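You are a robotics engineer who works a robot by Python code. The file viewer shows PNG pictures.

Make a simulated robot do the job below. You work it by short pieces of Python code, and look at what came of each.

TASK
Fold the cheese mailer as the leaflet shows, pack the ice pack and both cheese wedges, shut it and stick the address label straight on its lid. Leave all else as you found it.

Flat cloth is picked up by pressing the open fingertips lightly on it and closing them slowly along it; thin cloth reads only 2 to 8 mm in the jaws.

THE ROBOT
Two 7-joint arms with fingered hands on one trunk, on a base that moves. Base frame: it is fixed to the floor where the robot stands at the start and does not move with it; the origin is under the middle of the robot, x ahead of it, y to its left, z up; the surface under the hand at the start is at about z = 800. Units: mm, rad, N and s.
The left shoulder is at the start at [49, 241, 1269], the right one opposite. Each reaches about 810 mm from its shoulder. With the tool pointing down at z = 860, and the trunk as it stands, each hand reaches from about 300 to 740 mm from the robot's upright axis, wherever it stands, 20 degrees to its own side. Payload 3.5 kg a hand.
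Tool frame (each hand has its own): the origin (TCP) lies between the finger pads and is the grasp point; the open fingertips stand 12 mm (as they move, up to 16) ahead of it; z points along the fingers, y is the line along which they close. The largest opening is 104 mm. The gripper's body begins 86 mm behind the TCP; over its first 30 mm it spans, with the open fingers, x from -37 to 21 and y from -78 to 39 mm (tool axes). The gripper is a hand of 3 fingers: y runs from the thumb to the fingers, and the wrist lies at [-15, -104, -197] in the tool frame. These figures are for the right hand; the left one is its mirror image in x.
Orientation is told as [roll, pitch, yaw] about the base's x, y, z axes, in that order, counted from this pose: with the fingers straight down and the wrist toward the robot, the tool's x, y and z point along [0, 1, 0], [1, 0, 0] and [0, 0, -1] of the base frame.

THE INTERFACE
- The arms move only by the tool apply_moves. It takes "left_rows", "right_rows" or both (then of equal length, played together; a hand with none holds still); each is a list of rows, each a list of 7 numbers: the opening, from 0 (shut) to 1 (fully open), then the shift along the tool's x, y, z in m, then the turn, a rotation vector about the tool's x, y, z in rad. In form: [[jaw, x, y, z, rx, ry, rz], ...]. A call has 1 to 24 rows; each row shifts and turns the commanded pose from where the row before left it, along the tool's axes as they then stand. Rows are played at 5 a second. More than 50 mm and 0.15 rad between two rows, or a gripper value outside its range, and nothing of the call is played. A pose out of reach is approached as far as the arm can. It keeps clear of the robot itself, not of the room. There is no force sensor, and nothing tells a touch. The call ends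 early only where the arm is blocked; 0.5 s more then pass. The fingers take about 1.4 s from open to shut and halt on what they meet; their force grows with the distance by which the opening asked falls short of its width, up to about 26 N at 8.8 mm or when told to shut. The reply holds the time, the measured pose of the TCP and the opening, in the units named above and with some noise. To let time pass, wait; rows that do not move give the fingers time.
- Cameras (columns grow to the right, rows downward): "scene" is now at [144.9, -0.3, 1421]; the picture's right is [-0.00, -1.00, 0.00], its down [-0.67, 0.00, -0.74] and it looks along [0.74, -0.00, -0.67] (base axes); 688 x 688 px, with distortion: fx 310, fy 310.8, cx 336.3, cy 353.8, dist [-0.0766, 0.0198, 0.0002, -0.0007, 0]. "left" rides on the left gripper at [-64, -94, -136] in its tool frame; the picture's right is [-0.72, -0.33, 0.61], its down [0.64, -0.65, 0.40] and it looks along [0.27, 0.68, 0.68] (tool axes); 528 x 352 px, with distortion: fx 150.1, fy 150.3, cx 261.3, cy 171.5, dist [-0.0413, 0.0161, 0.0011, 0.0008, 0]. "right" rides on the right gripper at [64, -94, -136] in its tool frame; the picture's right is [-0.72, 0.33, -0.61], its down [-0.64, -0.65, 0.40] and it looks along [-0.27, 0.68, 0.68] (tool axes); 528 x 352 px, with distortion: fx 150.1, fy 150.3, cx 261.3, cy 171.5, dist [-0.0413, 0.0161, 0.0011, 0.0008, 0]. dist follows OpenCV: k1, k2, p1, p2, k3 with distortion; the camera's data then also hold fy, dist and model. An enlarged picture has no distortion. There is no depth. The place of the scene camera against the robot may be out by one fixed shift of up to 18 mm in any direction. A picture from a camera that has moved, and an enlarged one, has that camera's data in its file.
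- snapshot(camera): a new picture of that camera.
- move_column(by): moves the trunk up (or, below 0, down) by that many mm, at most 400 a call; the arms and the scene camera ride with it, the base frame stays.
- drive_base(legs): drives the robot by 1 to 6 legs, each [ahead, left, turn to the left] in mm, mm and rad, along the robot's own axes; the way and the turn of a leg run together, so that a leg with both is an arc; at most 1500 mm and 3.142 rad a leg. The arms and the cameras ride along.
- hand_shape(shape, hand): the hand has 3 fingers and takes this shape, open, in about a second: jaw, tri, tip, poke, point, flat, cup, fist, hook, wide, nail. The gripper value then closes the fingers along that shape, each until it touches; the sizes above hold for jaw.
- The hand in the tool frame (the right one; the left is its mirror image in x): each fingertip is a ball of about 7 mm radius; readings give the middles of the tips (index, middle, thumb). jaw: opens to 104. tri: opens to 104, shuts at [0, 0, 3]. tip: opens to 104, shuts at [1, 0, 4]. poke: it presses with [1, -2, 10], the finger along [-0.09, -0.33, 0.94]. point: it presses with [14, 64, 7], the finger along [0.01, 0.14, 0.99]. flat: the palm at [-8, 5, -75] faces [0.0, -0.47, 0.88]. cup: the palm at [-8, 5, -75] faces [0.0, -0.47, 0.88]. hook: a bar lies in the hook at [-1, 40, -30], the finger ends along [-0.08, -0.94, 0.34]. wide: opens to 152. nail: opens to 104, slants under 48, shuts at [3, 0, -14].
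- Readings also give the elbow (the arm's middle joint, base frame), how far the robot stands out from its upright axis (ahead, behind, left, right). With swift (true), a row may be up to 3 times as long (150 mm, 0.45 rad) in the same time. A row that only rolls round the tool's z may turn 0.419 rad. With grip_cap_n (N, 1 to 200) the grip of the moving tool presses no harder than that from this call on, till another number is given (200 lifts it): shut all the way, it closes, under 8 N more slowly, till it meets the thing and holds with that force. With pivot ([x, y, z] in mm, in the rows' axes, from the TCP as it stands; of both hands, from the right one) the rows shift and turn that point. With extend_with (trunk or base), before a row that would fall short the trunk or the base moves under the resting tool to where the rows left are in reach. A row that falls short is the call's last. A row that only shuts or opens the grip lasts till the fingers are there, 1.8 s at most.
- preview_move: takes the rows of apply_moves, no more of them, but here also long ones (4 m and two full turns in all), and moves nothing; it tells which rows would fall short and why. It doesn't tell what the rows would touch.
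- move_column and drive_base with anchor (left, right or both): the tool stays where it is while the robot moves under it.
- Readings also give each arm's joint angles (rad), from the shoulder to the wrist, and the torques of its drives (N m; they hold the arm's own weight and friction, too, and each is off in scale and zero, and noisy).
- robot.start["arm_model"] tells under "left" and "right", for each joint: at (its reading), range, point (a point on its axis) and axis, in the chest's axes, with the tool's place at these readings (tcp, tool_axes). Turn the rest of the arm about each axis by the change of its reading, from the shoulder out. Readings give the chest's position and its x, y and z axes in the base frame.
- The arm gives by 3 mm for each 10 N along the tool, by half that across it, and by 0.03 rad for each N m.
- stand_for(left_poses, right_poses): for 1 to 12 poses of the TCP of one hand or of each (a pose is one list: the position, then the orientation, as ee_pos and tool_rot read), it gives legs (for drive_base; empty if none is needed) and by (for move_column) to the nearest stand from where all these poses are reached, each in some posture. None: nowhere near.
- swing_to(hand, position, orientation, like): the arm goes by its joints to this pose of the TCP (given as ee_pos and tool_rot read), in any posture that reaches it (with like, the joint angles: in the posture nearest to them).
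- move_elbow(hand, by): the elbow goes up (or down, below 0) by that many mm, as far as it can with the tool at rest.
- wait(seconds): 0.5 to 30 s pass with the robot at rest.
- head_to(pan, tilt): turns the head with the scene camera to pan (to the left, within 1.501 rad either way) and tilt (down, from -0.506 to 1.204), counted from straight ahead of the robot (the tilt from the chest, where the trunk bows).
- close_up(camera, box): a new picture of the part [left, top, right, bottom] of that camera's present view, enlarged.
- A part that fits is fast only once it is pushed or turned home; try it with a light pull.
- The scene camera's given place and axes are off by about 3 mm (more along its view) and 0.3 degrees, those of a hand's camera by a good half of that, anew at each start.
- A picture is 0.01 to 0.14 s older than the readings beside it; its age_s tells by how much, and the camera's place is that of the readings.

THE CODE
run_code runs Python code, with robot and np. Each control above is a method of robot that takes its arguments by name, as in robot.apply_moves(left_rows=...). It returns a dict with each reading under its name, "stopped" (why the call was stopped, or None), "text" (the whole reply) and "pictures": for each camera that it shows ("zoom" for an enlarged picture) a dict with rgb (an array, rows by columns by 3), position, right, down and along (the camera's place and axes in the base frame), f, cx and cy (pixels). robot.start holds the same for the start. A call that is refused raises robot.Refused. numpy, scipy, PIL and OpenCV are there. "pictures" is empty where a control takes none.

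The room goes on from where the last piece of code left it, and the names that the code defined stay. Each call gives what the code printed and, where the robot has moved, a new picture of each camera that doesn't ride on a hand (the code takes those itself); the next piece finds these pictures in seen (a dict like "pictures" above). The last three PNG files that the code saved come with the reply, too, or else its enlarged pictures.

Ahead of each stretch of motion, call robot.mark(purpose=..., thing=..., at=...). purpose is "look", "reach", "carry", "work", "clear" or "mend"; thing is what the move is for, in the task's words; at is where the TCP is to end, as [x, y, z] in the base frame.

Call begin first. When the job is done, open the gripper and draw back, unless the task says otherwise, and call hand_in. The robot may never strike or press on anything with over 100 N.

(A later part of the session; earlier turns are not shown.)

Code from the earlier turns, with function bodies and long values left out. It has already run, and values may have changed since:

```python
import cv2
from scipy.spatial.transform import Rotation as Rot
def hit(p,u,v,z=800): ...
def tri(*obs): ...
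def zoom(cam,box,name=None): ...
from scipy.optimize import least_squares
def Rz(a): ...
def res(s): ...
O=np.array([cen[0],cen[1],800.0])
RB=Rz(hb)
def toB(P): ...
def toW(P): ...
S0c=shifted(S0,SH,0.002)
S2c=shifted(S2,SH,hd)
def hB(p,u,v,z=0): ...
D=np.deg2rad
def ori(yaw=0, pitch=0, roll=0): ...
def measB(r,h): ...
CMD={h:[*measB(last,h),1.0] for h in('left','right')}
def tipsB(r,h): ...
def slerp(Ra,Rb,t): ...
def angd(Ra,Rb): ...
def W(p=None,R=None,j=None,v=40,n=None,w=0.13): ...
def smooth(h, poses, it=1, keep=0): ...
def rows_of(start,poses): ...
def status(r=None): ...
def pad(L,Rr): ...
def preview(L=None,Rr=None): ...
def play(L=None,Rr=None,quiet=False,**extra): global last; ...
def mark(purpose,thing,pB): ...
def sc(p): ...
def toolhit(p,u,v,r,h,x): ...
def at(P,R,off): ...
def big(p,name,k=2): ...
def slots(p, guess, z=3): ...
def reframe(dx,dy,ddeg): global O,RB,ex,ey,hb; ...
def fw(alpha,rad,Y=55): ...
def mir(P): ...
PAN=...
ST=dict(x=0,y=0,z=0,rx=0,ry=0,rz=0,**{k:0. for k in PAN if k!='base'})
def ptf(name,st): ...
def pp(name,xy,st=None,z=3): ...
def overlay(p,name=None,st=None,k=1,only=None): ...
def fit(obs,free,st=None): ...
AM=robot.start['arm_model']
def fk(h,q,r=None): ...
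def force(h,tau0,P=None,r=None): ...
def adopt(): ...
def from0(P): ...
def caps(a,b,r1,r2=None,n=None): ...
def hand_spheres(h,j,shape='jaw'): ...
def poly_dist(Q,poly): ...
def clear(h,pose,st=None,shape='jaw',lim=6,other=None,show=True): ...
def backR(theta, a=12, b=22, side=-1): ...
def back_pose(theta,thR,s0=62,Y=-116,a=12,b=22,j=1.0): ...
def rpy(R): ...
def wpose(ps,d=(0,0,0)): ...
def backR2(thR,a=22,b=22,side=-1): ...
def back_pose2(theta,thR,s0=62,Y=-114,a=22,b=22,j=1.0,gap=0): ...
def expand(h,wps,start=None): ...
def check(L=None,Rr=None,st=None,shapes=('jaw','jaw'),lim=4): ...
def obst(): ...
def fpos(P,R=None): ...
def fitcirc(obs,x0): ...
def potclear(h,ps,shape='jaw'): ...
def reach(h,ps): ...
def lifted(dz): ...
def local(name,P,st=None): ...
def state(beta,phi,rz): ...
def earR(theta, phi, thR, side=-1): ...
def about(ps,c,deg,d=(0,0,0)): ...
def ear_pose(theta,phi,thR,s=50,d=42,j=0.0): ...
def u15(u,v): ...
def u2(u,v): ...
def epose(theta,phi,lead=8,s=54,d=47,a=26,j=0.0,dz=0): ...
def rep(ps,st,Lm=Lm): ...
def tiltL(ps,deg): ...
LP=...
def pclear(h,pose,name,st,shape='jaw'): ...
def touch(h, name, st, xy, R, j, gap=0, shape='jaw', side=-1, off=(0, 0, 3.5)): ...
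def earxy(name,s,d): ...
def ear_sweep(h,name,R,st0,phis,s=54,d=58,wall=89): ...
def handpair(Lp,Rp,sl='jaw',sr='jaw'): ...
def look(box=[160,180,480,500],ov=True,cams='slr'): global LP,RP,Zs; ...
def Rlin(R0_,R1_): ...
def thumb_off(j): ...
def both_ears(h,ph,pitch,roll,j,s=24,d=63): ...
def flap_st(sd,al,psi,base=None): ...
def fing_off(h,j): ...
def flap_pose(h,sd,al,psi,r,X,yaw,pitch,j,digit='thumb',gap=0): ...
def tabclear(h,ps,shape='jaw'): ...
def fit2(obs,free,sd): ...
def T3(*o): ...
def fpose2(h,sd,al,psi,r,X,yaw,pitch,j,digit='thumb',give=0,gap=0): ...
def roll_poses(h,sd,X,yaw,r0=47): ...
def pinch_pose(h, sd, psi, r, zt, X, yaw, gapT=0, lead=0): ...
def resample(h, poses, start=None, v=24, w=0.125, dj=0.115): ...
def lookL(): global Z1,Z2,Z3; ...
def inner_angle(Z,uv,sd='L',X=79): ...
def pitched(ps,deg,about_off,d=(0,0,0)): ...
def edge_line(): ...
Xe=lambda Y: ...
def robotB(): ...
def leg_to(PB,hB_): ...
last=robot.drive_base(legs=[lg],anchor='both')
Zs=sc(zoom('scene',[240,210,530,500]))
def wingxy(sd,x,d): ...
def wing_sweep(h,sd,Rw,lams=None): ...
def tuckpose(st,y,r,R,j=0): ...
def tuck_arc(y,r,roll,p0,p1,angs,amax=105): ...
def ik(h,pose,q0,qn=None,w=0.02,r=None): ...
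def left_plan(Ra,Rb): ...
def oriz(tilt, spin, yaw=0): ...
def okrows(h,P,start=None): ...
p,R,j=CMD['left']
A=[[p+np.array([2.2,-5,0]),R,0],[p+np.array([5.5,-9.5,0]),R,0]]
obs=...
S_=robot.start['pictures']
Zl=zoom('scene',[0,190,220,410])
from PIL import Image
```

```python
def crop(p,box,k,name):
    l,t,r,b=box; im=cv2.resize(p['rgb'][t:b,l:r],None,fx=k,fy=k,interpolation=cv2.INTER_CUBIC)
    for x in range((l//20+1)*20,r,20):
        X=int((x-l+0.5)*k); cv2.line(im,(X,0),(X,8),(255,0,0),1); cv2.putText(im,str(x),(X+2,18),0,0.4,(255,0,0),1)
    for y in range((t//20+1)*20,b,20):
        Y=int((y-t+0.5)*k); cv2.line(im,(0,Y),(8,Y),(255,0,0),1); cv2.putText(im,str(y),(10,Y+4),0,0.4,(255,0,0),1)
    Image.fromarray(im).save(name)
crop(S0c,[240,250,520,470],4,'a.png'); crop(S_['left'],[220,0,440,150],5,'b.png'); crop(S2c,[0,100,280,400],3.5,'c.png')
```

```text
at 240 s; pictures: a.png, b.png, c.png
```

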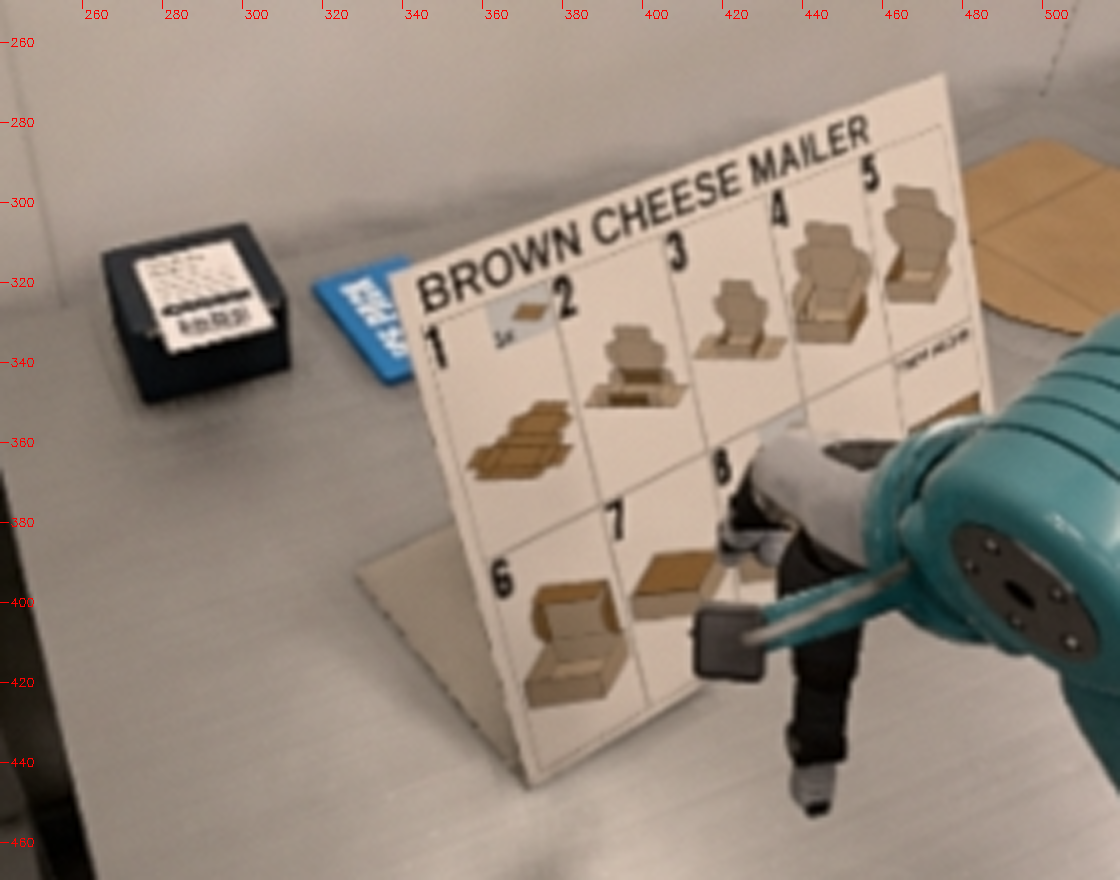

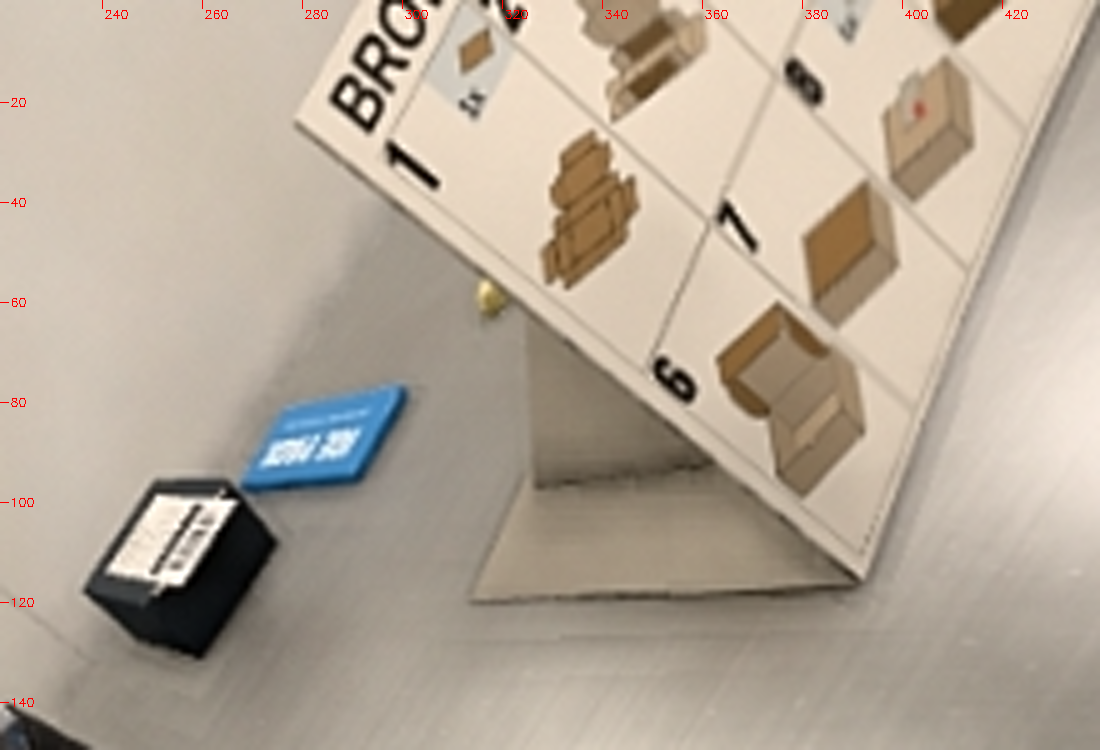

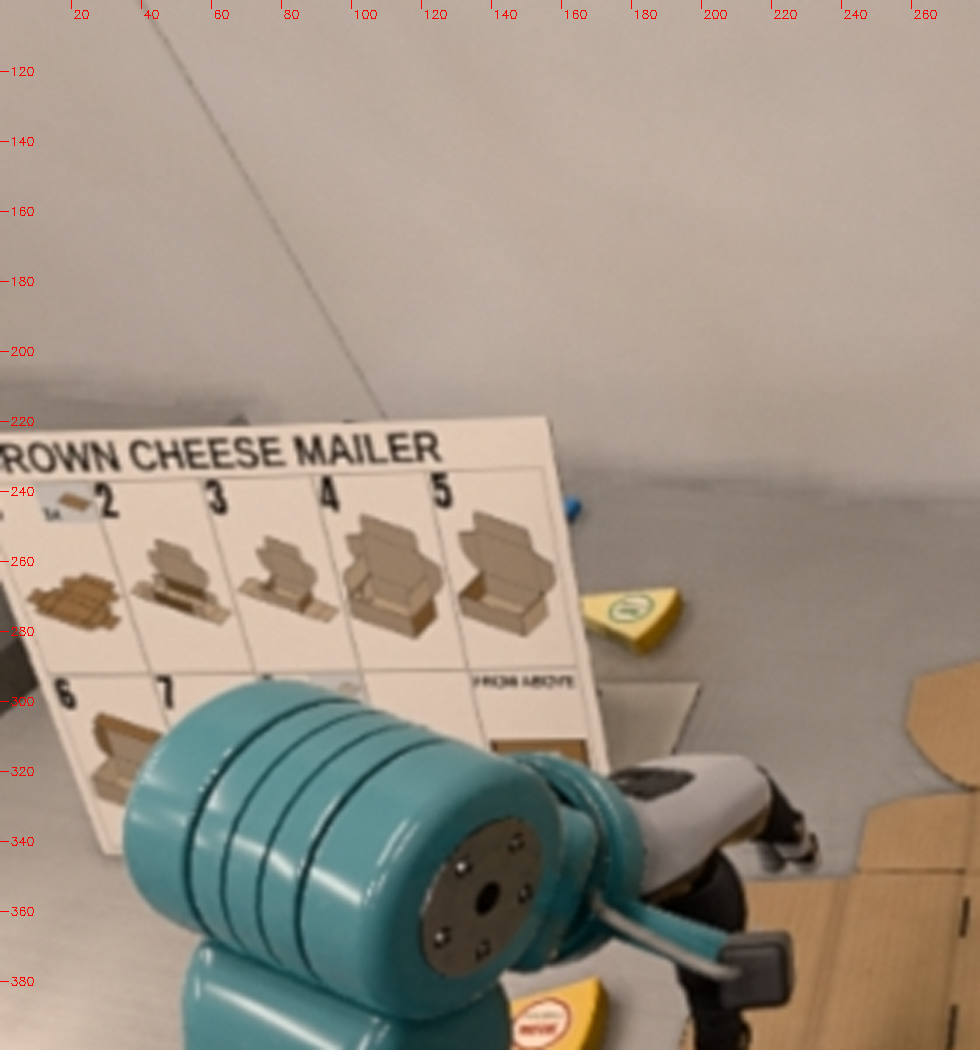

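```python
OT=np.array([276.,80,800]); RT=Rz(0.364)
def toT(P): return (np.array(P,float)-OT)@RT
def T2W(P): return np.array(P,float)@RT.T+OT
L0=S_['left']
a=lambda x,y:(S0c,240+x/4-0.5,250+y/4-0.5)
b=lambda x,y:(L0,220+x/5-0.5,y/5-0.5)
c=lambda x,y:(S2c,x/3.5-0.5,100+y/3.5-0.5)
Zl=sc(zoom('scene',[0,190,220,410]))
z=lambda x,y:(Zl,x,y)
def show(n,*o):
    X,e=tri(*o); print(n,np.round(toT(X)),e)
def showh(n,o,zz): print(n,np.round(toT(hit(*o,800+zz))))
show('leaf TL',a(390,278),b(295,121)); show('leaf TR',a(945,73),c(547,417),z(505,56))
show('leaf FL',a(532,786),b(864,581),z(52,539)); show('plate BL',a(357,573),b(472,601)); show('plate BR',c(699,683),z(638,316))
showh('strut foot back',b(534,488),2)
show('ice back-left top',a(312,287),b(243,484)); show('ice front-left top',a(385,378),b(355,472))
for n,o in (('ice BL',b(243,484)),('ice FL',b(355,472)),('ice FR',b(402,386)),('ice BR',b(287,404)),('ice BR c',c(580,501))): showh(n,o,15)
show('blk top BL',a(103,255),b(83,591)); show('blk top BR',a(246,224),b(157,479)); show('blk bot FL',a(146,403),b(198,659)); show('blk bot FR',a(290,366),b(278,542))
show('lab BL',a(134,261),b(104,574)); show('lab BR',a(230,239),b(163,495)); show('lab FL',a(170,352),b(180,588)); show('lab FR',a(274,324),b(237,497))
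show('w2 crust back',c(677,588),z(591,239)); showh('w2 crust front',c(640,636),30); showh('w2 tip',b(484,293),30); showh('w2 crust front bottom',c(641,655),0)
print('box',np.round(toT(O)),'robot',np.round(toT([*last['robot x, y, heading'][:2],800])))
```

```text
leaf TL [ 330. -205.  264.] [0.0, 0.0]
leaf TR [ 407. -614.  268.] [1.1, 1.6, 2.0]
leaf FL [ 180. -232.    7.] [2.9, 3.0, 0.1]
plate BL [ 380. -202.  -11.] [1.3, 1.3]
plate BR [ 439. -612.   14.] [1.5, 1.5]
strut foot back [ 376. -279.    2.]
ice back-left top [ 667. -267.   13.] [1.0, 1.0]
ice front-left top [ 537. -282.   11.] [1.8, 1.8]
ice BL [ 663. -265.   15.]
ice FL [ 529. -279.   15.]
ice FR [ 541. -362.   15.]
ice BR [ 678. -355.   15.]
ice BR c [ 675. -354.   15.]
blk top BL [ 700. -103.   66.] [1.2, 1.2]
blk top BR [ 694. -221.   71.] [0.3, 0.3]
blk bot FL [ 609. -107.  -16.] [1.2, 1.2]
blk bot FR [ 598. -225.   -7.] [1.7, 1.7]
lab BL [ 685. -124.   65.] [1.7, 1.7]
lab BR [ 678. -205.   68.] [3.2, 3.2]
lab FL [ 562. -125.   66.] [0.4, 0.4]
lab FR [ 555. -203.   73.] [0.6, 0.6]
w2 crust back [ 542. -542.   27.] [1.0, 1.0]
w2 crust front [ 472. -544.   30.]
w2 tip [ 499. -427.   30.]
w2 crust front bottom [ 480. -528.    0.]
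box [ 140. -997.    0.] robot [-376. -987.    0.]
at 240 s; pictures: 510_zoom.png
```

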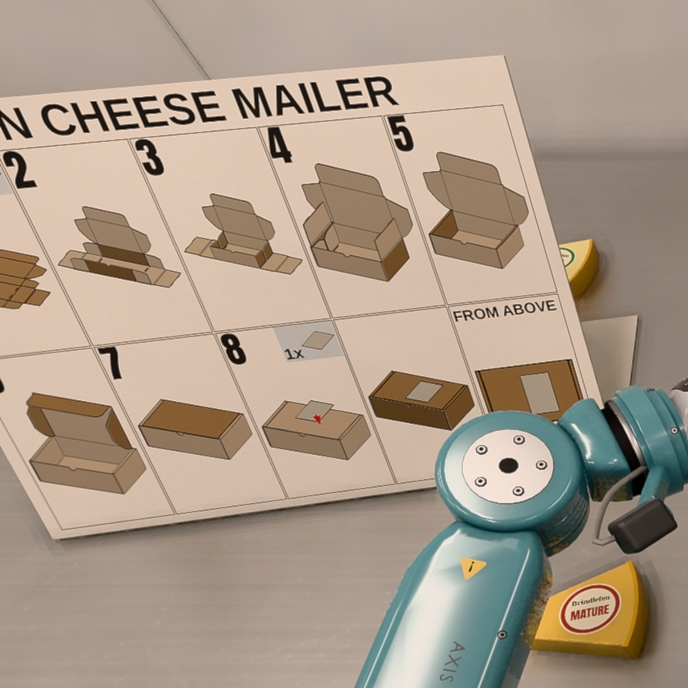

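```python
def chest_for(u,v,hd,zc,tilt=6.0):
    # stand in the table frame -> chest pose (table frame)
    Rr=Rz(D(hd)); C=Rr@Rot.from_euler('y',-D(tilt)*-1).as_matrix().T
    C=Rr@np.array([[np.cos(D(tilt)),0,np.sin(D(tilt))],[0,1,0],[-np.sin(D(tilt)),0,np.cos(D(tilt))]])
    return np.array([u,v,0])+Rr@np.array([36,0,0])+np.array([0,0,zc-800.]),C
def fkc(h,q,ch):
    m=AM[h]; R=np.eye(3); t=np.zeros(3); pts=[]
    for i in range(7):
        p=R@np.array(m['point'][i])+t; a=R@np.array(m['axis'][i]); a/=np.linalg.norm(a); pts.append(p)
        Ri=Rot.from_rotvec(a*(q[i]-m['at'][i])).as_matrix(); R=Ri@R; t=Ri@(t-p)+p
    tcp=R@np.array(m['tcp'])+t; Rt=R@np.array(m['tool_axes']).T; c,C=ch
    return C@tcp+c,C@Rt,np.array(pts)@C.T+c
def ikc(h,pose,ch,q0,w=0.02):
    rg=np.array(AM[h]['range']); qn=np.array(q0,float)
    def res(q):
        p,R,_=fkc(h,q,ch); return np.r_[(p-pose[0])/100,Rot.from_matrix(R@pose[1].T).as_rotvec()*2,w*(q-qn)]
    f=least_squares(res,np.clip(q0,rg[:,0]+0.03,rg[:,1]-0.03),bounds=(rg[:,0]+0.02,rg[:,1]-0.02))
    return f.x,round(float(np.linalg.norm(f.fun[:6])*100),1)
print(np.round(AM['left']['point']))
# obstacles as point clouds (table frame)
def quad(a,b,c,d,s=8):
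    a,b,c,d=map(lambda x:np.array(x,float),(a,b,c,d)); n=int(np.linalg.norm(b-a)/s)+2; m=int(np.linalg.norm(d-a)/s)+2
    U,V=np.meshgrid(np.linspace(0,1,n),np.linspace(0,1,m)); U=U.ravel()[:,None]; V=V.ravel()[:,None]
    return (a*(1-U)+b*U)*(1-V)+(d*(1-U)+c*U)*V
TL,TR,FL,FR=np.array([330,-205,265.]),np.array([407,-614,267.]),np.array([180,-232,2.]),np.array([257,-641,2.])
BL_,BR_=np.array([371,-196,3.]),np.array([449,-606,3.])
LEAF=[quad(FL,FR,TR,TL),quad(FL,FR,BR_,BL_)]
for f in (0.2,0.8):
    fo=FL+(FR-FL)*f; to=TL+(TR-TL)*f; bo=BL_+(BR_-BL_)*f
    LEAF.append(quad(fo,bo,fo+(to-fo)*0.85,fo+(to-fo)*0.84))
LEAF=np.vstack(LEAF)
DISP=np.vstack([quad([597,-107,z_],[592,-225,z_],[694,-221,z_],[700,-103,z_]) for z_ in (5,20,35,50,69)]+[quad([560,-124,70],[556,-204,70],[600,-204,70],[600,-124,70])])
from scipy.spatial import cKDTree
KD={'leaf':cKDTree(LEAF),'disp':cKDTree(DISP)}
def armclear(h,pose,pts=None,shape='jaw'):
    S,N=hand_spheres(h,pose[2],shape); C=S[:,:3]@pose[1].T+pose[0]; r=S[:,3]; N=list(N)
    if pts is not None:
        fa=np.linspace(pts[5],pts[3],10); ua=np.linspace(pts[3],pts[1],8)
        C=np.vstack([C,fa,ua]); r=np.r_[r,[48]*9,58,[55]*8]; N+=['fore']*10+['upper']*8
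    out={}
    for k,t in KD.items():
        d=t.query(C)[0]-r; i=d.argmin(); out[k]=(str(N[i]),round(float(d[i])))
    d=np.where(C[:,0]>-r,C[:,2]-r,999); i=d.argmin(); out['tab']=(str(N[i]),round(float(d[i])))
    return out
def tl(yaw,tilt,pit=0): return ori(yaw,pit,tilt)
ice_ax=6.0
for h,hd_list in (('left',(-60,-75,-88)),('right',(60,75,88))):
  for tilt in (30,45):
    R=ori(-90+ice_ax,0,tilt); P=[np.array([585,-317,13.]),R,1.0]
    for hd in hd_list:
        for zc in (1060,1150):
            best=None
            for sv in (-80,-40,0,40):
                s=1 if h=='left' else -1
                off=Rz(D(hd))@np.array([52,s*241,0]); ch=chest_for(-258,sv-off[1],hd,zc)
                w=P[0]+R@np.array([15*s,-104,-197]); sh=fkc(h,AM[h]['at'],ch)[2][1]
                d=np.linalg.norm(w-sh); pts=np.zeros((7,3)); pts[1]=sh; pts[5]=w; pts[3]=(sh+w)/2
                if sv in(-40,0): print(h,tilt,hd,zc,sv,'reach',round(d),armclear(h,P,pts))
  break
```

```text
[[  20.  174.    0.]
 [  20.  240.    0.]
 [  52.  259.  -82.]
 [ 154.  296. -266.]
 [ 213.  266. -200.]
 [ 282.  205.  -34.]
 [ 318.  205.  -75.]]
left 30 -60 1060 -40 reach 545 {'leaf': ('fore', 1), 'disp': ('ttip', 28), 'tab': ('itip', 0)}
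left 30 -60 1060 0 reach 560 {'leaf': ('fore', 14), 'disp': ('ttip', 28), 'tab': ('itip', 0)}
left 30 -60 1150 -40 reach 564 {'leaf': ('fore', -4), 'disp': ('ttip', 28), 'tab': ('itip', 0)}
left 30 -60 1150 0 reach 577 {'leaf': ('fore', 6), 'disp': ('ttip', 28), 'tab': ('itip', 0)}
left 30 -75 1060 -40 reach 535 {'leaf': ('fore', 2), 'disp': ('ttip', 28), 'tab': ('itip', 0)}
left 30 -75 1060 0 reach 550 {'leaf': ('fore', 15), 'disp': ('ttip', 28), 'tab': ('itip', 0)}
left 30 -75 1150 -40 reach 554 {'leaf': ('fore', -4), 'disp': ('ttip', 28), 'tab': ('itip', 0)}
left 30 -75 1150 0 reach 568 {'leaf': ('fore', 7), 'disp': ('ttip', 28), 'tab': ('itip', 0)}
left 30 -88 1060 -40 reach 540 {'leaf': ('fore', 2), 'disp': ('ttip', 28), 'tab': ('itip', 0)}
left 30 -88 1060 0 reach 554 {'leaf': ('fore', 14), 'disp': ('ttip', 28), 'tab': ('itip', 0)}
left 30 -88 1150 -40 reach 558 {'leaf': ('fore', -4), 'disp': ('ttip', 28), 'tab': ('itip', 0)}
left 30 -88 1150 0 reach 572 {'leaf': ('fore', 7), 'disp': ('ttip', 28), 'tab': ('itip', 0)}
left 45 -60 1060 -40 reach 511 {'leaf': ('fore', -4), 'disp': ('ttip', 28), 'tab': ('itip', -1)}
left 45 -60 1060 0 reach 527 {'leaf': ('fore', 5), 'disp': ('ttip', 28), 'tab': ('itip', -1)}
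left 45 -60 1150 -40 reach 536 {'leaf': ('fore', -12), 'disp': ('ttip', 28), 'tab': ('itip', -1)}
left 45 -60 1150 0 reach 551 {'leaf': ('fore', -2), 'disp': ('ttip', 28), 'tab': ('itip', -1)}
left 45 -75 1060 -40 reach 502 {'leaf': ('fore', -3), 'disp': ('ttip', 28), 'tab': ('itip', -1)}
left 45 -75 1060 0 reach 518 {'leaf': ('fore', 6), 'disp': ('ttip', 28), 'tab': ('itip', -1)}
left 45 -75 1150 -40 reach 526 {'leaf': ('fore', -11), 'disp': ('ttip', 28), 'tab': ('itip', -1)}
left 45 -75 1150 0 reach 541 {'leaf': ('fore', -1), 'disp': ('ttip', 28), 'tab': ('itip', -1)}
left 45 -88 1060 -40 reach 506 {'leaf': ('fore', -4), 'disp': ('ttip', 28), 'tab': ('itip', -1)}
left 45 -88 1060 0 reach 522 {'leaf': ('fore', 6), 'disp': ('ttip', 28), 'tab': ('itip', -1)}
left 45 -88 1150 -40 reach 530 {'leaf': ('fore', -12), 'disp': ('ttip', 28), 'tab': ('itip', -1)}
left 45 -88 1150 0 reach 545 {'leaf': ('fore', -1), 'disp': ('ttip', 28), 'tab': ('itip', -1)}
at 240 s; pictures: none, as the robot has not moved
```

```python
Sn=sc(robot.snapshot(camera='scene')['pictures']['scene'])
crop(Sn,[330,400,560,600],4,'a.png'); crop(S0c,[150,500,450,688],3.5,'b.png'); crop(S_['left'],[330,180,528,352],5,'c.png')
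```

```text
at 240 s; pictures: a.png, b.png, c.png
```

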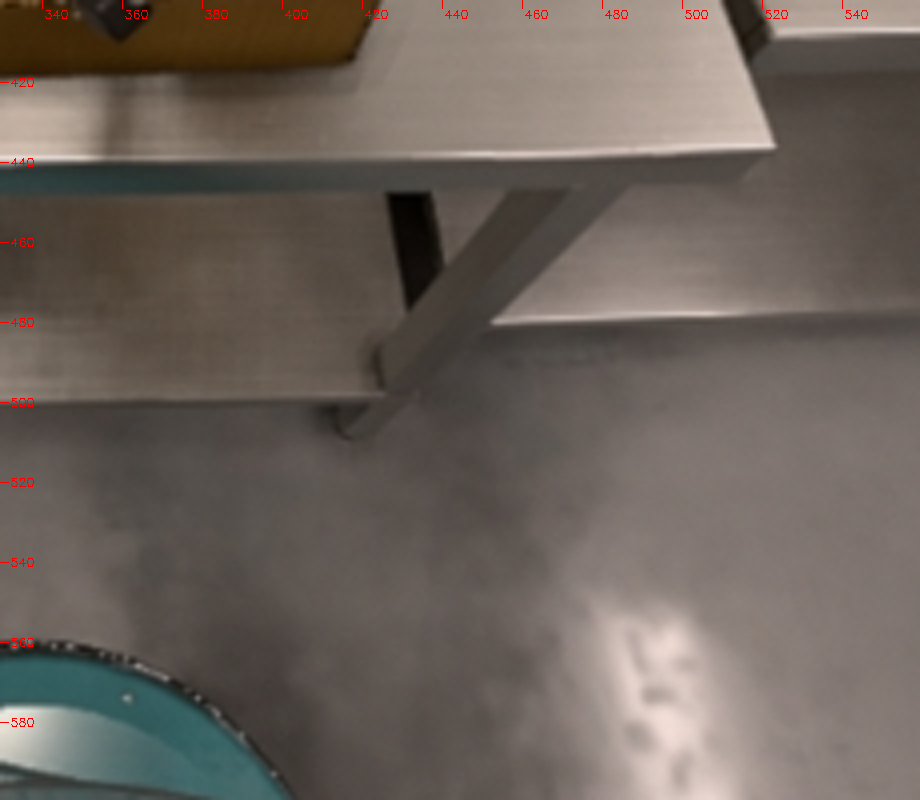

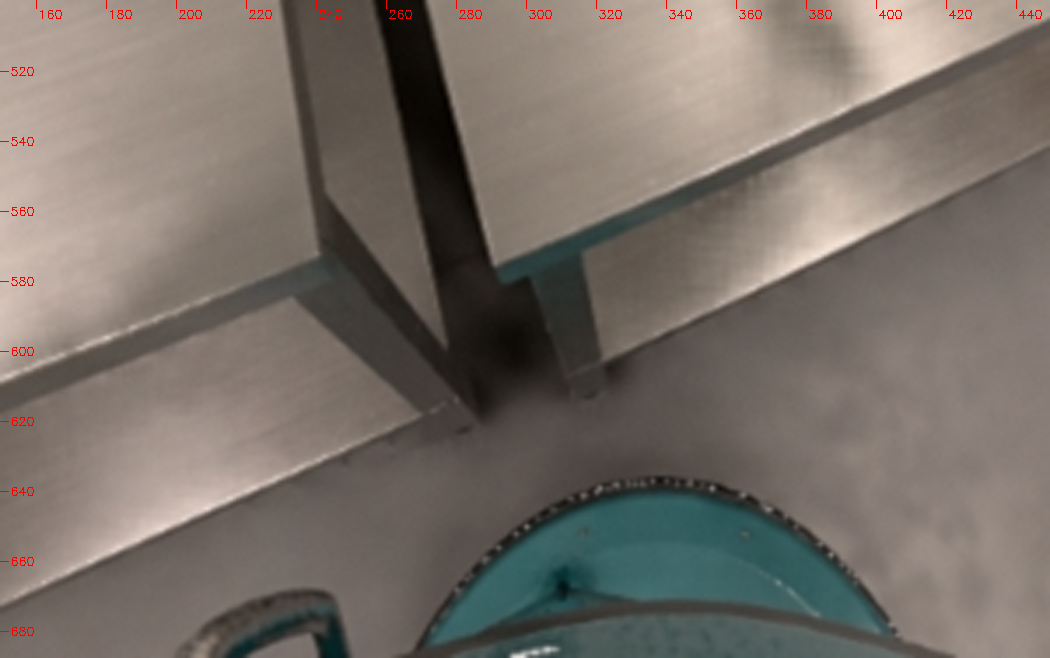

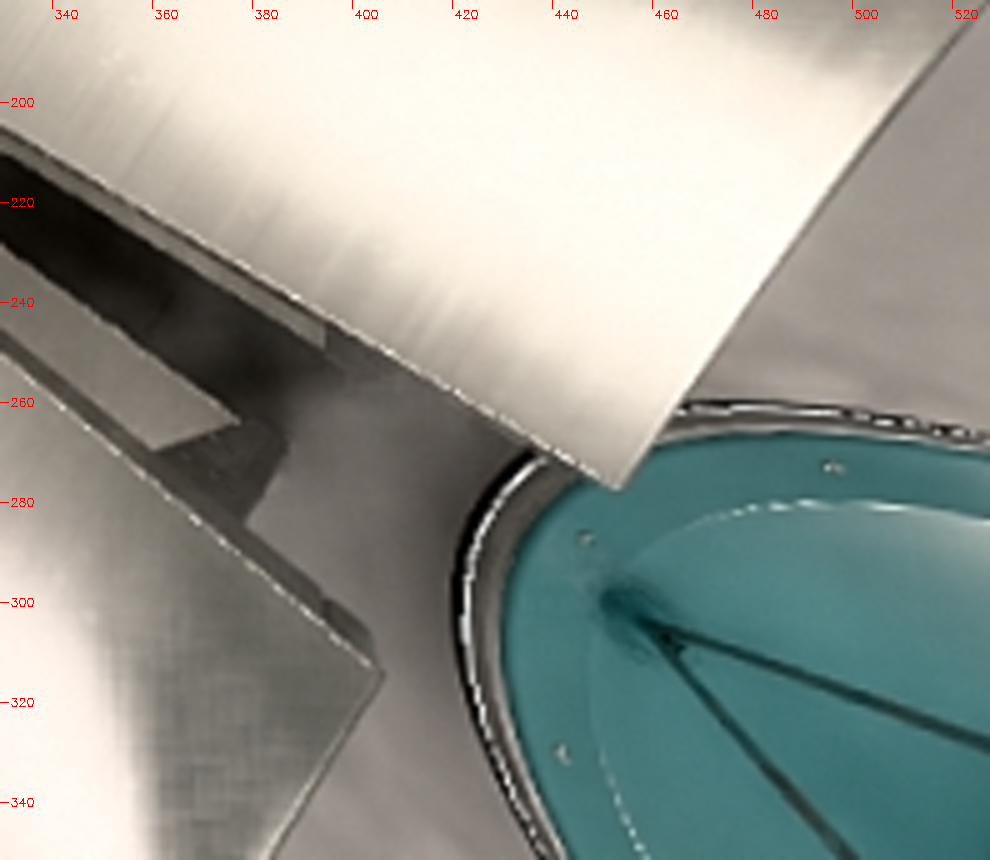

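```python
f1=lambda x,y:(Sn,330+x/4-0.5,400+y/4-0.5); f2=lambda x,y:(S0c,150+x/3.5-0.5,500+y/3.5-0.5); f3=lambda x,y:(L0,330+x/5-0.5,180+y/5-0.5)
for n,o in (('foot R',f1(352,438)),('foot L',f2(588,398)),('foot other table',f2(463,432))): print(n,np.round(toT(hit(*o,0))))
show('corner',f2(497,270),f3(618,490)); show('other corner',f2(322,252),f3(383,673))
print('corner R',np.round(toT(hit(*f1(775,147),800))),'other edge',np.round(toT(hit(*f2(0,383),800))))
for zz in (120,150,180,220): print(zz,'shelf',np.round(toT(hit(*f1(200,400),zz))),np.round(toT(hit(*f2(800,268),zz))),np.round(toT(hit(*f2(200,518),zz))))
for zz in (740,760): print(zz,'leg top',np.round(toT(hit(*f1(575,186),zz))),np.round(toT(hit(*f2(560,262),zz))))
```

```text
foot R [   56. -1303.  -800.]
foot L [  45.  -21. -800.]
foot other table [  63.  108. -800.]
corner [4. 4. 4.] [1.7, 1.7]
other corner [24. 73. 66.] [1.8, 1.8]
corner R [   19. -1332.     0.] other edge [ 40. 232.   0.]
120 shelf [   66. -1136.  -680.] [  54. -258. -680.] [  68.  336. -680.]
150 shelf [   59. -1132.  -650.] [  50. -253. -650.] [  63.  327. -650.]
180 shelf [   53. -1128.  -620.] [  45. -247. -620.] [  58.  319. -620.]
220 shelf [   43. -1123.  -580.] [  39. -240. -580.] [  52.  308. -580.]
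740 leg top [   25. -1257.   -60.] [ 11. -27. -60.]
760 leg top [   18. -1248.   -40.] [  7. -27. -40.]
at 240 s; pictures: none, as the robot has not moved
```

```python
print(np.round(toT(hit(*f2(322,252),800))),np.round(toT(hit(*f3(383,673),800))))
def elbows(h,P,ch,n=12):
    s=1 if h=='left' else -1; pts0=fkc(h,AM[h]['at'],ch)[2]; sh=pts0[1]; l1=np.linalg.norm(pts0[3]-pts0[1]); l2=np.linalg.norm(pts0[5]-pts0[3])
    w=P[0]+P[1]@np.array([15*s,-104,-197]); d=np.linalg.norm(w-sh); e=(w-sh)/d
    if d>=l1+l2: return d,[]
    x=(d*d+l1*l1-l2*l2)/(2*d); r=np.sqrt(l1*l1-x*x); dn=np.array([0,0,-1.]); dn=dn-e*(e@dn); dn/=np.linalg.norm(dn); ou=np.cross(e,dn)*s
    out=[]
    for a in (-30,0,30,60,90):
        pts=np.zeros((7,3)); pts[1]=sh; pts[5]=w; pts[3]=sh+e*x+r*(dn*np.cos(D(a))+ou*np.sin(D(a))); out.append((a,pts))
    return d,out
for tilt,yaw,uu in ((25,-88,582),(30,-88,582),(25,-92,585)):
  P=[np.array([uu,-317,13.]),ori(yaw,0,tilt),1.0]
  for zc in (1210,1150,1100):
    for sv in (-40,0):
        off=Rz(D(-75))@np.array([56,240,0]); ch=chest_for(-240,sv-off[1],-75,zc); d,E=elbows('left',P,ch)
        print(tilt,yaw,zc,sv,round(d),[(a,armclear('left',P,pts)['leaf'][1],np.round(pts[3]).astype(int).tolist()) for a,pts in E if a in(0,60)])
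```

```text
[43. 82.  0.] [17. 85.  0.]
25 -88 1210 -40 572 [(0, 9, [248, -124, 246]), (60, 36, [274, -82, 272])]
25 -88 1210 0 585 []
25 -88 1150 -40 553 [(0, 22, [245, -123, 180]), (60, 61, [283, -52, 225])]
25 -88 1150 0 567 [(0, 29, [252, -105, 204]), (60, 58, [283, -54, 237])]
25 -88 1100 -40 541 [(0, 30, [250, -125, 139]), (60, 75, [291, -40, 192])]
25 -88 1100 0 555 [(0, 40, [254, -106, 159]), (60, 74, [292, -39, 202])]
30 -88 1210 -40 561 [(0, 11, [231, -121, 221]), (60, 44, [269, -62, 258])]
30 -88 1210 0 575 [(0, 19, [243, -105, 250]), (60, 37, [269, -70, 272])]
30 -88 1150 -40 540 [(0, 22, [231, -121, 161]), (60, 65, [278, -38, 214])]
30 -88 1150 0 555 [(0, 31, [237, -102, 180]), (60, 65, [280, -37, 223])]
30 -88 1100 -40 528 [(0, 31, [238, -124, 121]), (60, 78, [286, -27, 182])]
30 -88 1100 0 543 [(0, 40, [242, -104, 138]), (60, 78, [289, -24, 190])]
25 -92 1210 -40 579 [(0, 10, [262, -125, 269]), (60, 26, [276, -100, 284])]
25 -92 1210 0 592 []
25 -92 1150 -40 560 [(0, 24, [254, -122, 192]), (60, 61, [286, -60, 231])]
25 -92 1150 0 574 [(0, 31, [261, -104, 221]), (60, 54, [284, -66, 245])]
25 -92 1100 -40 549 [(0, 33, [257, -123, 150]), (60, 77, [293, -46, 198])]
25 -92 1100 0 563 [(0, 42, [261, -105, 171]), (60, 74, [292, -46, 209])]
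at 240 s; pictures: none, as the robot has not moved
```

```python
def B2T(ps): return [toT(toW(ps[0])),RT.T@RB@ps[1],ps[2]]
def T2B(ps): return [toB(T2W(ps[0])),RB.T@RT@ps[1],ps[2]]
def standT(r=None):
    r=r or last; x,y,hd=r['robot x, y, heading']; p=toT([x,y,800]); return (p[0],p[1],np.degrees(hd-0.364))
def rob2T(ps,st): return [np.array([st[0],st[1],0])+Rz(D(st[2]))@ps[0],Rz(D(st[2]))@ps[1],ps[2]]
def T2rob(ps,st): return [Rz(-D(st[2]))@(ps[0]-np.array([st[0],st[1],0])),Rz(-D(st[2]))@ps[1],ps[2]]
def virt(ps,st,dz=0):
    # pose planned for stand st (trunk moved by dz) as the same pose against the robot where it now stands, box frame
    q=rob2T(T2rob(ps,st),standT()); q[0]=q[0]-np.array([0,0,dz]); return T2B(q)
def simulate(h,P,st,zc,q,every=1,show=True):
    ch=chest_for(st[0],st[1],st[2],zc); q=np.array(q,float); rg=np.array(AM[h]['range'])
    for i,p in enumerate(P):
        q,e=ikc(h,p,ch,q); pts=fkc(h,q,ch)[2]
        if show and (i%every==0 or i==len(P)-1): print(i,np.round(p[0]).astype(int),np.round(q,2),e,'el',np.round(pts[3]).astype(int),armclear(h,p,pts))
    return q
adopt()
SC=standT(); print(SC)
SA=(-240,-38,-75); ZC=1165
carL=[np.array([410,250,165.]),ori(-15,0,8),0.7]   # robot frame, z over the table, trunk as now
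l0=B2T(CMD['left']); cT=rob2T(carL,SC); print(np.round(l0[0]),np.round(cT[0]))
P1=resample('left',[[l0[0]+np.array([-14,30,0]),l0[1],0],[l0[0]+np.array([-25,62,6]),l0[1],0],[l0[0]+np.array([-75,95,25]),slerp(l0[1],cT[1],0.35),0.25],cT],start=l0,v=32)
q=simulate('left',P1,SC,1211,last['left_joint angles'],3)
G=[np.array([582,-317,13.]),ori(-88,0,28),1.0]
cA=rob2T([carL[0]-np.array([0,0,46]),carL[1],0.7],SA); print(np.round(cA[0]))
P2=resample('left',[[np.array([170,-200,125.]),slerp(cA[1],G[1],0.4),0.85],[np.array([260,-115,120.]),slerp(cA[1],G[1],0.8),1],[np.array([400,-130,115.]),G[1],1],[np.array([500,-220,105.]),G[1],1],[G[0]+np.array([-12,10,55]),G[1],1],G],start=cA,v=40)
q=simulate('left',[cA]+P2,SA,ZC,q,1)
```

```text
(np.float64(-376.3745820409826), np.float64(-987.0781245643507), np.float64(-0.05729577951308237))
[ 182. -899.  138.] [  34. -737.  165.]
0 [ 169 -872  138] [ 0.39  0.28 -0.09  1.57 -1.64  0.92  2.67] 0.0 el [-210 -664  139] {'leaf': ('flange', 207), 'disp': ('flange', 644), 'tab': ('fore', 121)}
3 [ 132 -820  153] [ 0.29  0.45 -0.03  1.85 -1.83  0.99  2.95] 0.0 el [-242 -616  147] {'leaf': ('palm', 219), 'disp': ('flange', 666), 'tab': ('ttip', 138)}
6 [  92 -790  163] [ 0.31  0.12  0.24  2.16 -2.36  1.6   2.98] 0.0 el [-231 -705  122] {'leaf': ('mtip', 246), 'disp': ('palm', 707), 'tab': ('ttip', 146)}
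9 [  57 -758  164] [ 0.34  0.11  0.15  2.35 -2.7   1.87  2.98] 0.0 el [-223 -710  124] {'leaf': ('mtip', 246), 'disp': ('mtip', 721), 'tab': ('ttip', 150)}
11 [  34 -737  165] [ 0.34  0.18  0.06  2.43 -2.84  1.99  2.98] 7.6 el [-224 -690  127] {'leaf': ('mtip', 248), 'disp': ('mtip', 715), 'tab': ('itip', 154)}
[ 108. -369.  119.]
0 [ 108 -369  119] [ 0.34  0.18  0.06  2.43 -2.84  1.99  2.98] 7.6 el [  86 -108   81] {'leaf': ('fore', 113), 'disp': ('fore', 416), 'tab': ('fore', 23)}
1 [ 121 -332  120] [ 0.26  0.24  0.12  2.49 -2.79  1.99  2.98] 14.7 el [100 -82  79] {'leaf': ('ttip', 109), 'disp': ('fore', 404), 'tab': ('fore', 21)}
2 [ 135 -295  122] [ 0.2   0.35  0.25  2.49 -2.6   1.99  2.98] 34.7 el [127 -55  86] {'leaf': ('ttip', 92), 'disp': ('fore', 381), 'tab': ('fore', 28)}
3 [ 149 -258  123] [ 0.13  0.45  0.41  2.49 -2.39  1.99  2.98] 50.6 el [151 -24  96] {'leaf': ('ttip', 80), 'disp': ('fore', 364), 'tab': ('fore', 38)}
4 [ 163 -220  124] [ 0.02  0.51  0.61  2.49 -2.2   1.99  2.96] 62.7 el [164  10 107] {'leaf': ('mtip', 64), 'disp': ('fore', 357), 'tab': ('fore', 49)}
5 [ 183 -188  124] [-0.14  0.46  0.89  2.49 -2.06  1.91  2.78] 64.7 el [144  55 106] {'leaf': ('mtip', 42), 'disp': ('fore', 358), 'tab': ('fore', 48)}
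6 [ 212 -160  123] [-0.27  0.39  1.09  2.49 -1.99  1.83  2.59] 55.9 el [118  89 107] {'leaf': ('mtip', 15), 'disp': ('mtip', 328), 'tab': ('fore', 49)}
7 [ 241 -133  121] [-0.35  0.31  1.24  2.49 -1.96  1.75  2.43] 43.1 el [ 92 112 109] {'leaf': ('middle', 21), 'disp': ('mtip', 300), 'tab': ('fore', 51)}
8 [ 273 -116  120] [-0.39  0.28  1.29  2.49 -2.    1.69  2.35] 25.0 el [ 80 122 111] {'leaf': ('middle', 28), 'disp': ('mtip', 268), 'tab': ('fore', 53)}
9 [ 313 -121  118] [-0.37  0.3   1.24  2.49 -2.13  1.64  2.35] 0.5 el [ 87 117 110] {'leaf': ('middle', 33), 'disp': ('mtip', 229), 'tab': ('fore', 52)}
10 [ 352 -125  117] [-0.34  0.38  1.22  2.36 -2.16  1.6   2.3 ] 0.0 el [111 111 115] {'leaf': ('index', 50), 'disp': ('mtip', 190), 'tab': ('fore', 57)}
11 [ 392 -129  115] [-0.31  0.46  1.2   2.22 -2.17  1.55  2.24] 0.0 el [134 103 122] {'leaf': ('palm', 65), 'disp': ('mtip', 151), 'tab': ('fore', 64)}
12 [ 423 -151  113] [-0.25  0.55  1.12  2.09 -2.21  1.5   2.24] 0.0 el [160  88 130] {'leaf': ('palm', 75), 'disp': ('mtip', 120), 'tab': ('fore', 72)}
13 [ 453 -178  110] [-0.18  0.63  1.03  1.95 -2.25  1.45  2.23] 0.0 el [185  70 139] {'leaf': ('flange', 82), 'disp': ('mtip', 97), 'tab': ('fore', 81)}
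14 [ 482 -204  107] [-0.09  0.71  0.93  1.8  -2.27  1.39  2.22] 0.0 el [208  49 151] {'leaf': ('flange', 78), 'disp': ('ttip', 78), 'tab': ('fore', 93)}
15 [ 509 -232  100] [ 0.02  0.78  0.81  1.63 -2.29  1.32  2.2 ] 0.0 el [227  27 163] {'leaf': ('fore', 71), 'disp': ('ttip', 49), 'tab': ('itip', 87)}
16 [ 533 -261   88] [ 0.15  0.83  0.68  1.46 -2.31  1.24  2.17] 0.0 el [241   1 173] {'leaf': ('fore', 63), 'disp': ('ttip', 21), 'tab': ('itip', 75)}
17 [ 557 -291   75] [ 0.33  0.85  0.54  1.25 -2.33  1.16  2.1 ] 0.0 el [253 -32 186] {'leaf': ('fore', 55), 'disp': ('ttip', 20), 'tab': ('itip', 62)}
18 [ 574 -310   51] [ 0.48  0.84  0.44  1.04 -2.34  1.06  2.01] 0.0 el [257 -60 194] {'leaf': ('fore', 49), 'disp': ('ttip', 25), 'tab': ('itip', 38)}
19 [ 582 -317   13] [ 0.56  0.81  0.4   0.85 -2.33  0.95  1.89] 0.0 el [255 -79 196] {'leaf': ('fore', 46), 'disp': ('ttip', 28), 'tab': ('itip', 0)}
at 240 s; pictures: none, as the robot has not moved
```

```python
SA=(-240,-38,-75); SB=(-240,-605,28); ZC=1165
cLA=[np.array([335,-75,125.]),ori(-88,0,15),0.7]; carL=T2rob(cLA,SA); print(np.round(carL[0]))
cRB=[np.array([245,-732,125.]),ori(0,0,8),0.66]; carR=T2rob(cRB,SB); print(np.round(carR[0]))
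chA=chest_for(*SA,ZC)
qL,e=ikc('left',cLA,chA,[0.1,0.7,0.5,2.1,0.8,-1.5,-0.8],w=0.01); print(np.round(qL,2),e,np.round(fkc('left',qL,chA)[2][3]))
# right: out of the box to its carry pose
r0=B2T(CMD['right']); cR=rob2T([carR[0]+np.array([0,0,46]),carR[1],0.66],SC); print(np.round(r0[0]),np.round(cR[0]))
PR=resample('right',[[r0[0]+np.array([0,-2,25]),r0[1],0.66],[r0[0]+np.array([-8,-15,112]),slerp(r0[1],cR[1],0.05),0.66],[r0[0]+np.array([-45,-70,150]),slerp(r0[1],cR[1],0.25),0.66],[np.array([35,-1180,168.]),slerp(r0[1],cR[1],0.62),0.66],cR],start=r0,v=34)
qR=simulate('right',PR,SC,1211,last['right_joint angles'],3)
def arc(s0,s1,n=12):
    th=D(s1[2]-s0[2]); p0=np.array(s0[:2]); p1=np.array(s1[:2]); d=p1-p0
    if abs(th)<1e-4: return [(*(p0+d*t),s0[2]) for t in np.linspace(0,1,n+1)]
    c=(p0+p1)/2+np.array([-d[1],d[0]])/2/np.tan(th/2)
    return [(*(c+Rz(th*t)[:2,:2]@(p0-c)),s0[2]+np.degrees(th*t)) for t in np.linspace(0,1,n+1)]
def boxcloud(st):
    P=[]
    for n in PAN:
        poly=np.array(PAN[n][2],float); lo,hi=poly.min(0),poly.max(0)
        g=np.array([(x,y) for x in np.linspace(lo[0],hi[0],int((hi[0]-lo[0])/8)+2) for y in np.linspace(lo[1],hi[1],int((hi[1]-lo[1])/8)+2)])
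        g=g[poly_dist(g,PAN[n][2])<1]; Rp,t=ptf(n,st); P.append(np.c_[g,np.full(len(g),1.5)]@Rp.T+t)
    return toT(toW(np.vstack(P)))
S2_=dict(ST,wingL=95,lid=0,back=89,tuck=57)
KD['box']=cKDTree(boxcloud(S2_))
def arccheck(s0,s1,qs,js=(0.7,0.66)):
    for st in arc(s0,s1):
        ch=chest_for(*st,ZC); o=[]
        for h,q,j in zip(('left','right'),qs,js):
            p,R,pts=fkc(h,q,ch); c=armclear(h,[p,R,j],pts); o.append({k:v for k,v in c.items() if v[1]<120})
        print(np.round(st).astype(int),o)
arccheck(SC,SA,(qL,qR)); print(); arccheck(SA,SB,(qL,qR))
```

```text
[185. 546. 125.]
[ 369. -340.  125.]
[-0.26  0.39  1.44  2.27  1.18 -1.9  -0.86] 0.0 [120.  96. 112.]
[ 115. -958.    7.] [   -8. -1327.   171.]
0 [ 114 -962   40] [ 1.88  0.02 -2.5   1.53  0.89 -0.19  1.29] 0.0 el [  -20 -1216   448] {'leaf': ('itip', 304), 'disp': ('middle', 817), 'tab': ('mtip', 28)}
3 [  98 -988  129] [ 2.14  0.15 -2.44  1.83  0.95 -0.32  1.41] 0.0 el [  -42 -1254   524] {'leaf': ('itip', 355), 'disp': ('middle', 857), 'tab': ('mtip', 117)}
6 [   61 -1069   160] [ 2.21  0.47 -2.39  2.2   0.78 -0.69  1.73] 0.0 el [  -71 -1348   533] {'leaf': ('itip', 455), 'disp': ('itip', 956), 'tab': ('mtip', 149)}
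9 [   38 -1167   167] [ 2.3   0.79 -2.5   2.42  0.7  -0.9   1.88] 0.0 el [ -125 -1429   522] {'leaf': ('itip', 562), 'disp': ('itip', 1061), 'tab': ('mtip', 156)}
12 [   11 -1263   170] [ 2.37  1.22 -2.55  2.49  0.77 -1.1   1.76] 9.0 el [ -214 -1505   467] {'leaf': ('itip', 672), 'disp': ('itip', 1171), 'tab': ('mtip', 158)}
14 [   -8 -1327   171] [ 2.37  1.56 -2.47  2.49  0.81 -1.27  1.6 ] 12.6 el [ -291 -1529   405] {'leaf': ('cam', 733), 'disp': ('cam', 1219), 'tab': ('mtip', 159)}
[-376 -987    0] [{}, {'tab': ('mtip', 109)}]
[-414 -910   -6] [{}, {}]
[-444 -829  -13] [{}, {}]
[-464 -746  -19] [{}, {}]
[-475 -661  -25] [{}, {}]
[-477 -575  -31] [{'tab': ('mtip', 117)}, {}]
[-469 -489  -38] [{'tab': ('itip', 113)}, {}]
[-452 -405  -44] [{'tab': ('itip', 113)}, {}]
[-426 -323  -50] [{'leaf': ('mtip', 115), 'tab': ('itip', 113)}, {}]
[-392 -245  -56] [{'leaf': ('mtip', 96), 'tab': ('itip', 113)}, {}]
[-349 -170  -63] [{'leaf': ('middle', 82), 'tab': ('fore', 54)}, {}]
[-298 -101  -69] [{'leaf': ('middle', 77), 'tab': ('fore', 54)}, {}]
[-240  -38  -75] [{'leaf': ('middle', 90), 'tab': ('fore', 54)}, {}]

[-240  -38  -75] [{'leaf': ('middle', 90), 'tab': ('fore', 54)}, {}]
[-280  -75  -66] [{'tab': ('fore', 54)}, {}]
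[-314 -117  -58] [{'tab': ('fore', 54)}, {}]
[-341 -164  -49] [{'tab': ('fore', 110)}, {}]
[-361 -215  -41] [{'tab': ('itip', 113)}, {}]
[-373 -267  -32] [{'tab': ('itip', 113)}, {}]
[-377 -322  -24] [{'tab': ('itip', 113)}, {}]
[-373 -376  -15] [{}, {'box': ('itip', 116)}]
[-361 -428   -6] [{}, {'box': ('mtip', 56), 'tab': ('mtip', 109)}]
[-341 -479    2] [{}, {'box': ('mtip', 44), 'tab': ('mtip', 109)}]
[-314 -526   11] [{}, {'box': ('palm', 43), 'tab': ('mtip', 109)}]
[-280 -568   19] [{}, {'box': ('palm', 61), 'tab': ('mtip', 109)}]
[-240 -605   28] [{}, {'leaf': ('itip', 90), 'box': ('fore', 12), 'tab': ('mtip', 109)}]
at 240 s; pictures: none, as the robot has not moved
```

```python
cRB=[np.array([300,-735,115.]),ori(0,0,12),0.75]; carR=T2rob(cRB,SB); print(np.round(carR[0]))
cR=rob2T([carR[0]+np.array([0,0,46]),carR[1],0.75],SC); print(np.round(cR[0]))
PR=resample('right',[[r0[0]+np.array([0,-2,25]),r0[1],0.66],[r0[0]+np.array([-6,-15,112]),slerp(r0[1],cR[1],0.05),0.66],[r0[0]+np.array([-30,-70,140]),slerp(r0[1],cR[1],0.25),0.66],[np.array([62,-1180,150.]),slerp(r0[1],cR[1],0.62),0.7],cR],start=r0,v=34)
qR=simulate('right',PR,SC,1211,last['right_joint angles'],3)
G2=[np.array([504,-507,17.]),ori(4,0,52),0.8]
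P4=resample('right',[[np.array([400,-715,105.]),ori(2,0,22),0.8],[np.array([478,-640,80.]),ori(4,0,42),0.8],[np.array([502,-555,58.]),G2[1],0.8],G2],start=cRB,v=36)
print('elbow up'); simulate('right',[cRB]+P4,SB,ZC,qR,1)
d,E=elbows('right',G2,chest_for(*SB,ZC)); print(d,[(a,armclear('right',G2,pts),np.round(pts[3]).astype(int).tolist()) for a,pts in E])
print(preview(None,[T2B(p) for p in PR]))
```

```text
[ 416. -368.  115.]
[   39. -1356.   161.]
0 [ 115 -961   40] [ 1.88  0.02 -2.5   1.52  0.89 -0.18  1.29] 0.0 el [  -20 -1216   447] {'leaf': ('index', 304), 'disp': ('middle', 817), 'box': ('mtip', 26), 'tab': ('mtip', 27)}
3 [ 104 -986  125] [ 2.13  0.13 -2.46  1.79  0.96 -0.28  1.39] 0.0 el [  -40 -1250   521] {'leaf': ('itip', 349), 'disp': ('middle', 852), 'box': ('ttip', 41), 'tab': ('mtip', 114)}
6 [   80 -1065   148] [ 2.15  0.47 -2.38  2.11  0.75 -0.64  1.69] 0.0 el [  -64 -1347   517] {'leaf': ('itip', 440), 'disp': ('itip', 941), 'box': ('palm', 43), 'tab': ('mtip', 137)}
9 [   65 -1162   150] [ 2.19  0.79 -2.46  2.3   0.65 -0.82  1.85] 0.0 el [ -114 -1430   501] {'leaf': ('itip', 543), 'disp': ('itip', 1040), 'box': ('itip', 61), 'tab': ('mtip', 139)}
12 [   52 -1259   155] [ 2.29  1.16 -2.55  2.37  0.67 -0.94  1.78] 0.0 el [ -197 -1498   467] {'leaf': ('itip', 651), 'disp': ('itip', 1144), 'box': ('ttip', 140), 'tab': ('mtip', 143)}
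15 [   39 -1356   161] [ 2.39  1.57 -2.52  2.34  0.77 -1.09  1.56] 0.0 el [ -293 -1529   402] {'leaf': ('cam', 743), 'disp': ('cam', 1229), 'box': ('ttip', 217), 'tab': ('mtip', 148)}
elbow up
0 [ 300 -735  115] [ 2.39  1.57 -2.52  2.34  0.77 -1.09  1.56] 0.0 el [   89 -1044   356] {'leaf': ('itip', 95), 'disp': ('itip', 555), 'box': ('fore', -7), 'tab': ('mtip', 102)}
1 [ 333 -728  112] [ 2.36  1.5  -2.52  2.21  0.81 -0.93  1.55] 0.0 el [  102 -1035   368] {'leaf': ('ttip', 93), 'disp': ('itip', 534), 'box': ('fore', -8), 'tab': ('mtip', 98)}
2 [ 365 -722  108] [ 2.32  1.42 -2.52  2.06  0.87 -0.76  1.54] 0.0 el [  117 -1023   381] {'leaf': ('ttip', 84), 'disp': ('itip', 515), 'box': ('fore', 5), 'tab': ('mtip', 94)}
3 [ 398 -715  105] [ 2.26  1.33 -2.52  1.91  0.95 -0.59  1.51] 0.0 el [  134 -1006   391] {'leaf': ('ttip', 85), 'disp': ('itip', 498), 'box': ('fore', 19), 'tab': ('mtip', 90)}
4 [ 422 -694   98] [ 2.14  1.24 -2.49  1.77  0.99 -0.4   1.56] 0.0 el [ 153 -985  394] {'leaf': ('ttip', 79), 'disp': ('itip', 469), 'box': ('fore', 27), 'tab': ('mtip', 82)}
5 [ 445 -671   90] [ 2.04  1.14 -2.46  1.62  1.07 -0.21  1.59] 0.0 el [ 172 -960  392] {'leaf': ('cam', 71), 'disp': ('itip', 441), 'box': ('fore', 30), 'tab': ('mtip', 74)}
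6 [ 469 -649   83] [ 1.98  1.   -2.55  1.45  1.13  0.02  1.68] 0.1 el [ 193 -925  393] {'leaf': ('cam', 58), 'disp': ('itip', 414), 'box': ('fore', 38), 'tab': ('mtip', 66)}
7 [ 483 -621   75] [ 1.87  0.91 -2.5   1.32  1.17  0.13  1.73] 0.0 el [ 205 -898  378] {'leaf': ('cam', 42), 'disp': ('itip', 384), 'box': ('upper', 33), 'tab': ('mtip', 58)}
8 [ 492 -590   67] [ 1.76  0.83 -2.43  1.21  1.22  0.19  1.74] 0.0 el [ 214 -874  360] {'leaf': ('cam', 24), 'disp': ('itip', 351), 'box': ('upper', 26), 'tab': ('mtip', 49)}
9 [ 501 -558   59] [ 1.67  0.73 -2.4   1.08  1.25  0.26  1.8 ] 0.0 el [ 220 -845  341] {'leaf': ('cam', 19), 'disp': ('itip', 320), 'box': ('upper', 24), 'tab': ('mtip', 41)}
10 [ 503 -532   39] [ 1.59  0.64 -2.37  0.97  1.27  0.27  1.8 ] 0.0 el [ 221 -818  320] {'leaf': ('ttip', 23), 'disp': ('itip', 293), 'box': ('upper', 29), 'tab': ('mtip', 21)}
11 [ 504 -507   17] [ 1.51  0.53 -2.37  0.82  1.28  0.29  1.86] 0.0 el [ 218 -787  298] {'leaf': ('ttip', 20), 'disp': ('itip', 268), 'box': ('upper', 45), 'tab': ('mtip', -1)}
555.1638575116848 [(-30, {'leaf': ('fore', 10), 'disp': ('itip', 268), 'box': ('upper', 127), 'tab': ('mtip', -1)}, [136, -696, 170]), (0, {'leaf': ('fore', 20), 'disp': ('itip', 268), 'box': ('fore', 89), 'tab': ('mtip', -1)}, [141, -741, 159]), (30, {'leaf': ('ttip', 20), 'disp': ('itip', 268), 'box': ('fore', 46), 'tab': ('mtip', -1)}, [156, -783, 170]), (60, {'leaf': ('ttip', 20), 'disp': ('itip', 268), 'box': ('fore', 14), 'tab': ('mtip', -1)}, [177, -811, 199]), (90, {'leaf': ('ttip', 20), 'disp': ('itip', 268), 'box': ('fore', 5), 'tab': ('mtip', -1)}, [198, -819, 240])]
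16 rows: every row is in reach
right fingertips at the last pose, as now bent (base frame): [[838.0, -1173.0, 958.0], [839.0, -1190.0, 954.0], [755.0, -1169.0, 958.0]]
every row is in reach
right fingertips at the last pose, as now bent (base frame): [[838.0, -1173.0, 958.0], [839.0, -1190.0, 954.0], [755.0, -1169.0, 958.0]]
at 240 s; pictures: scene
```

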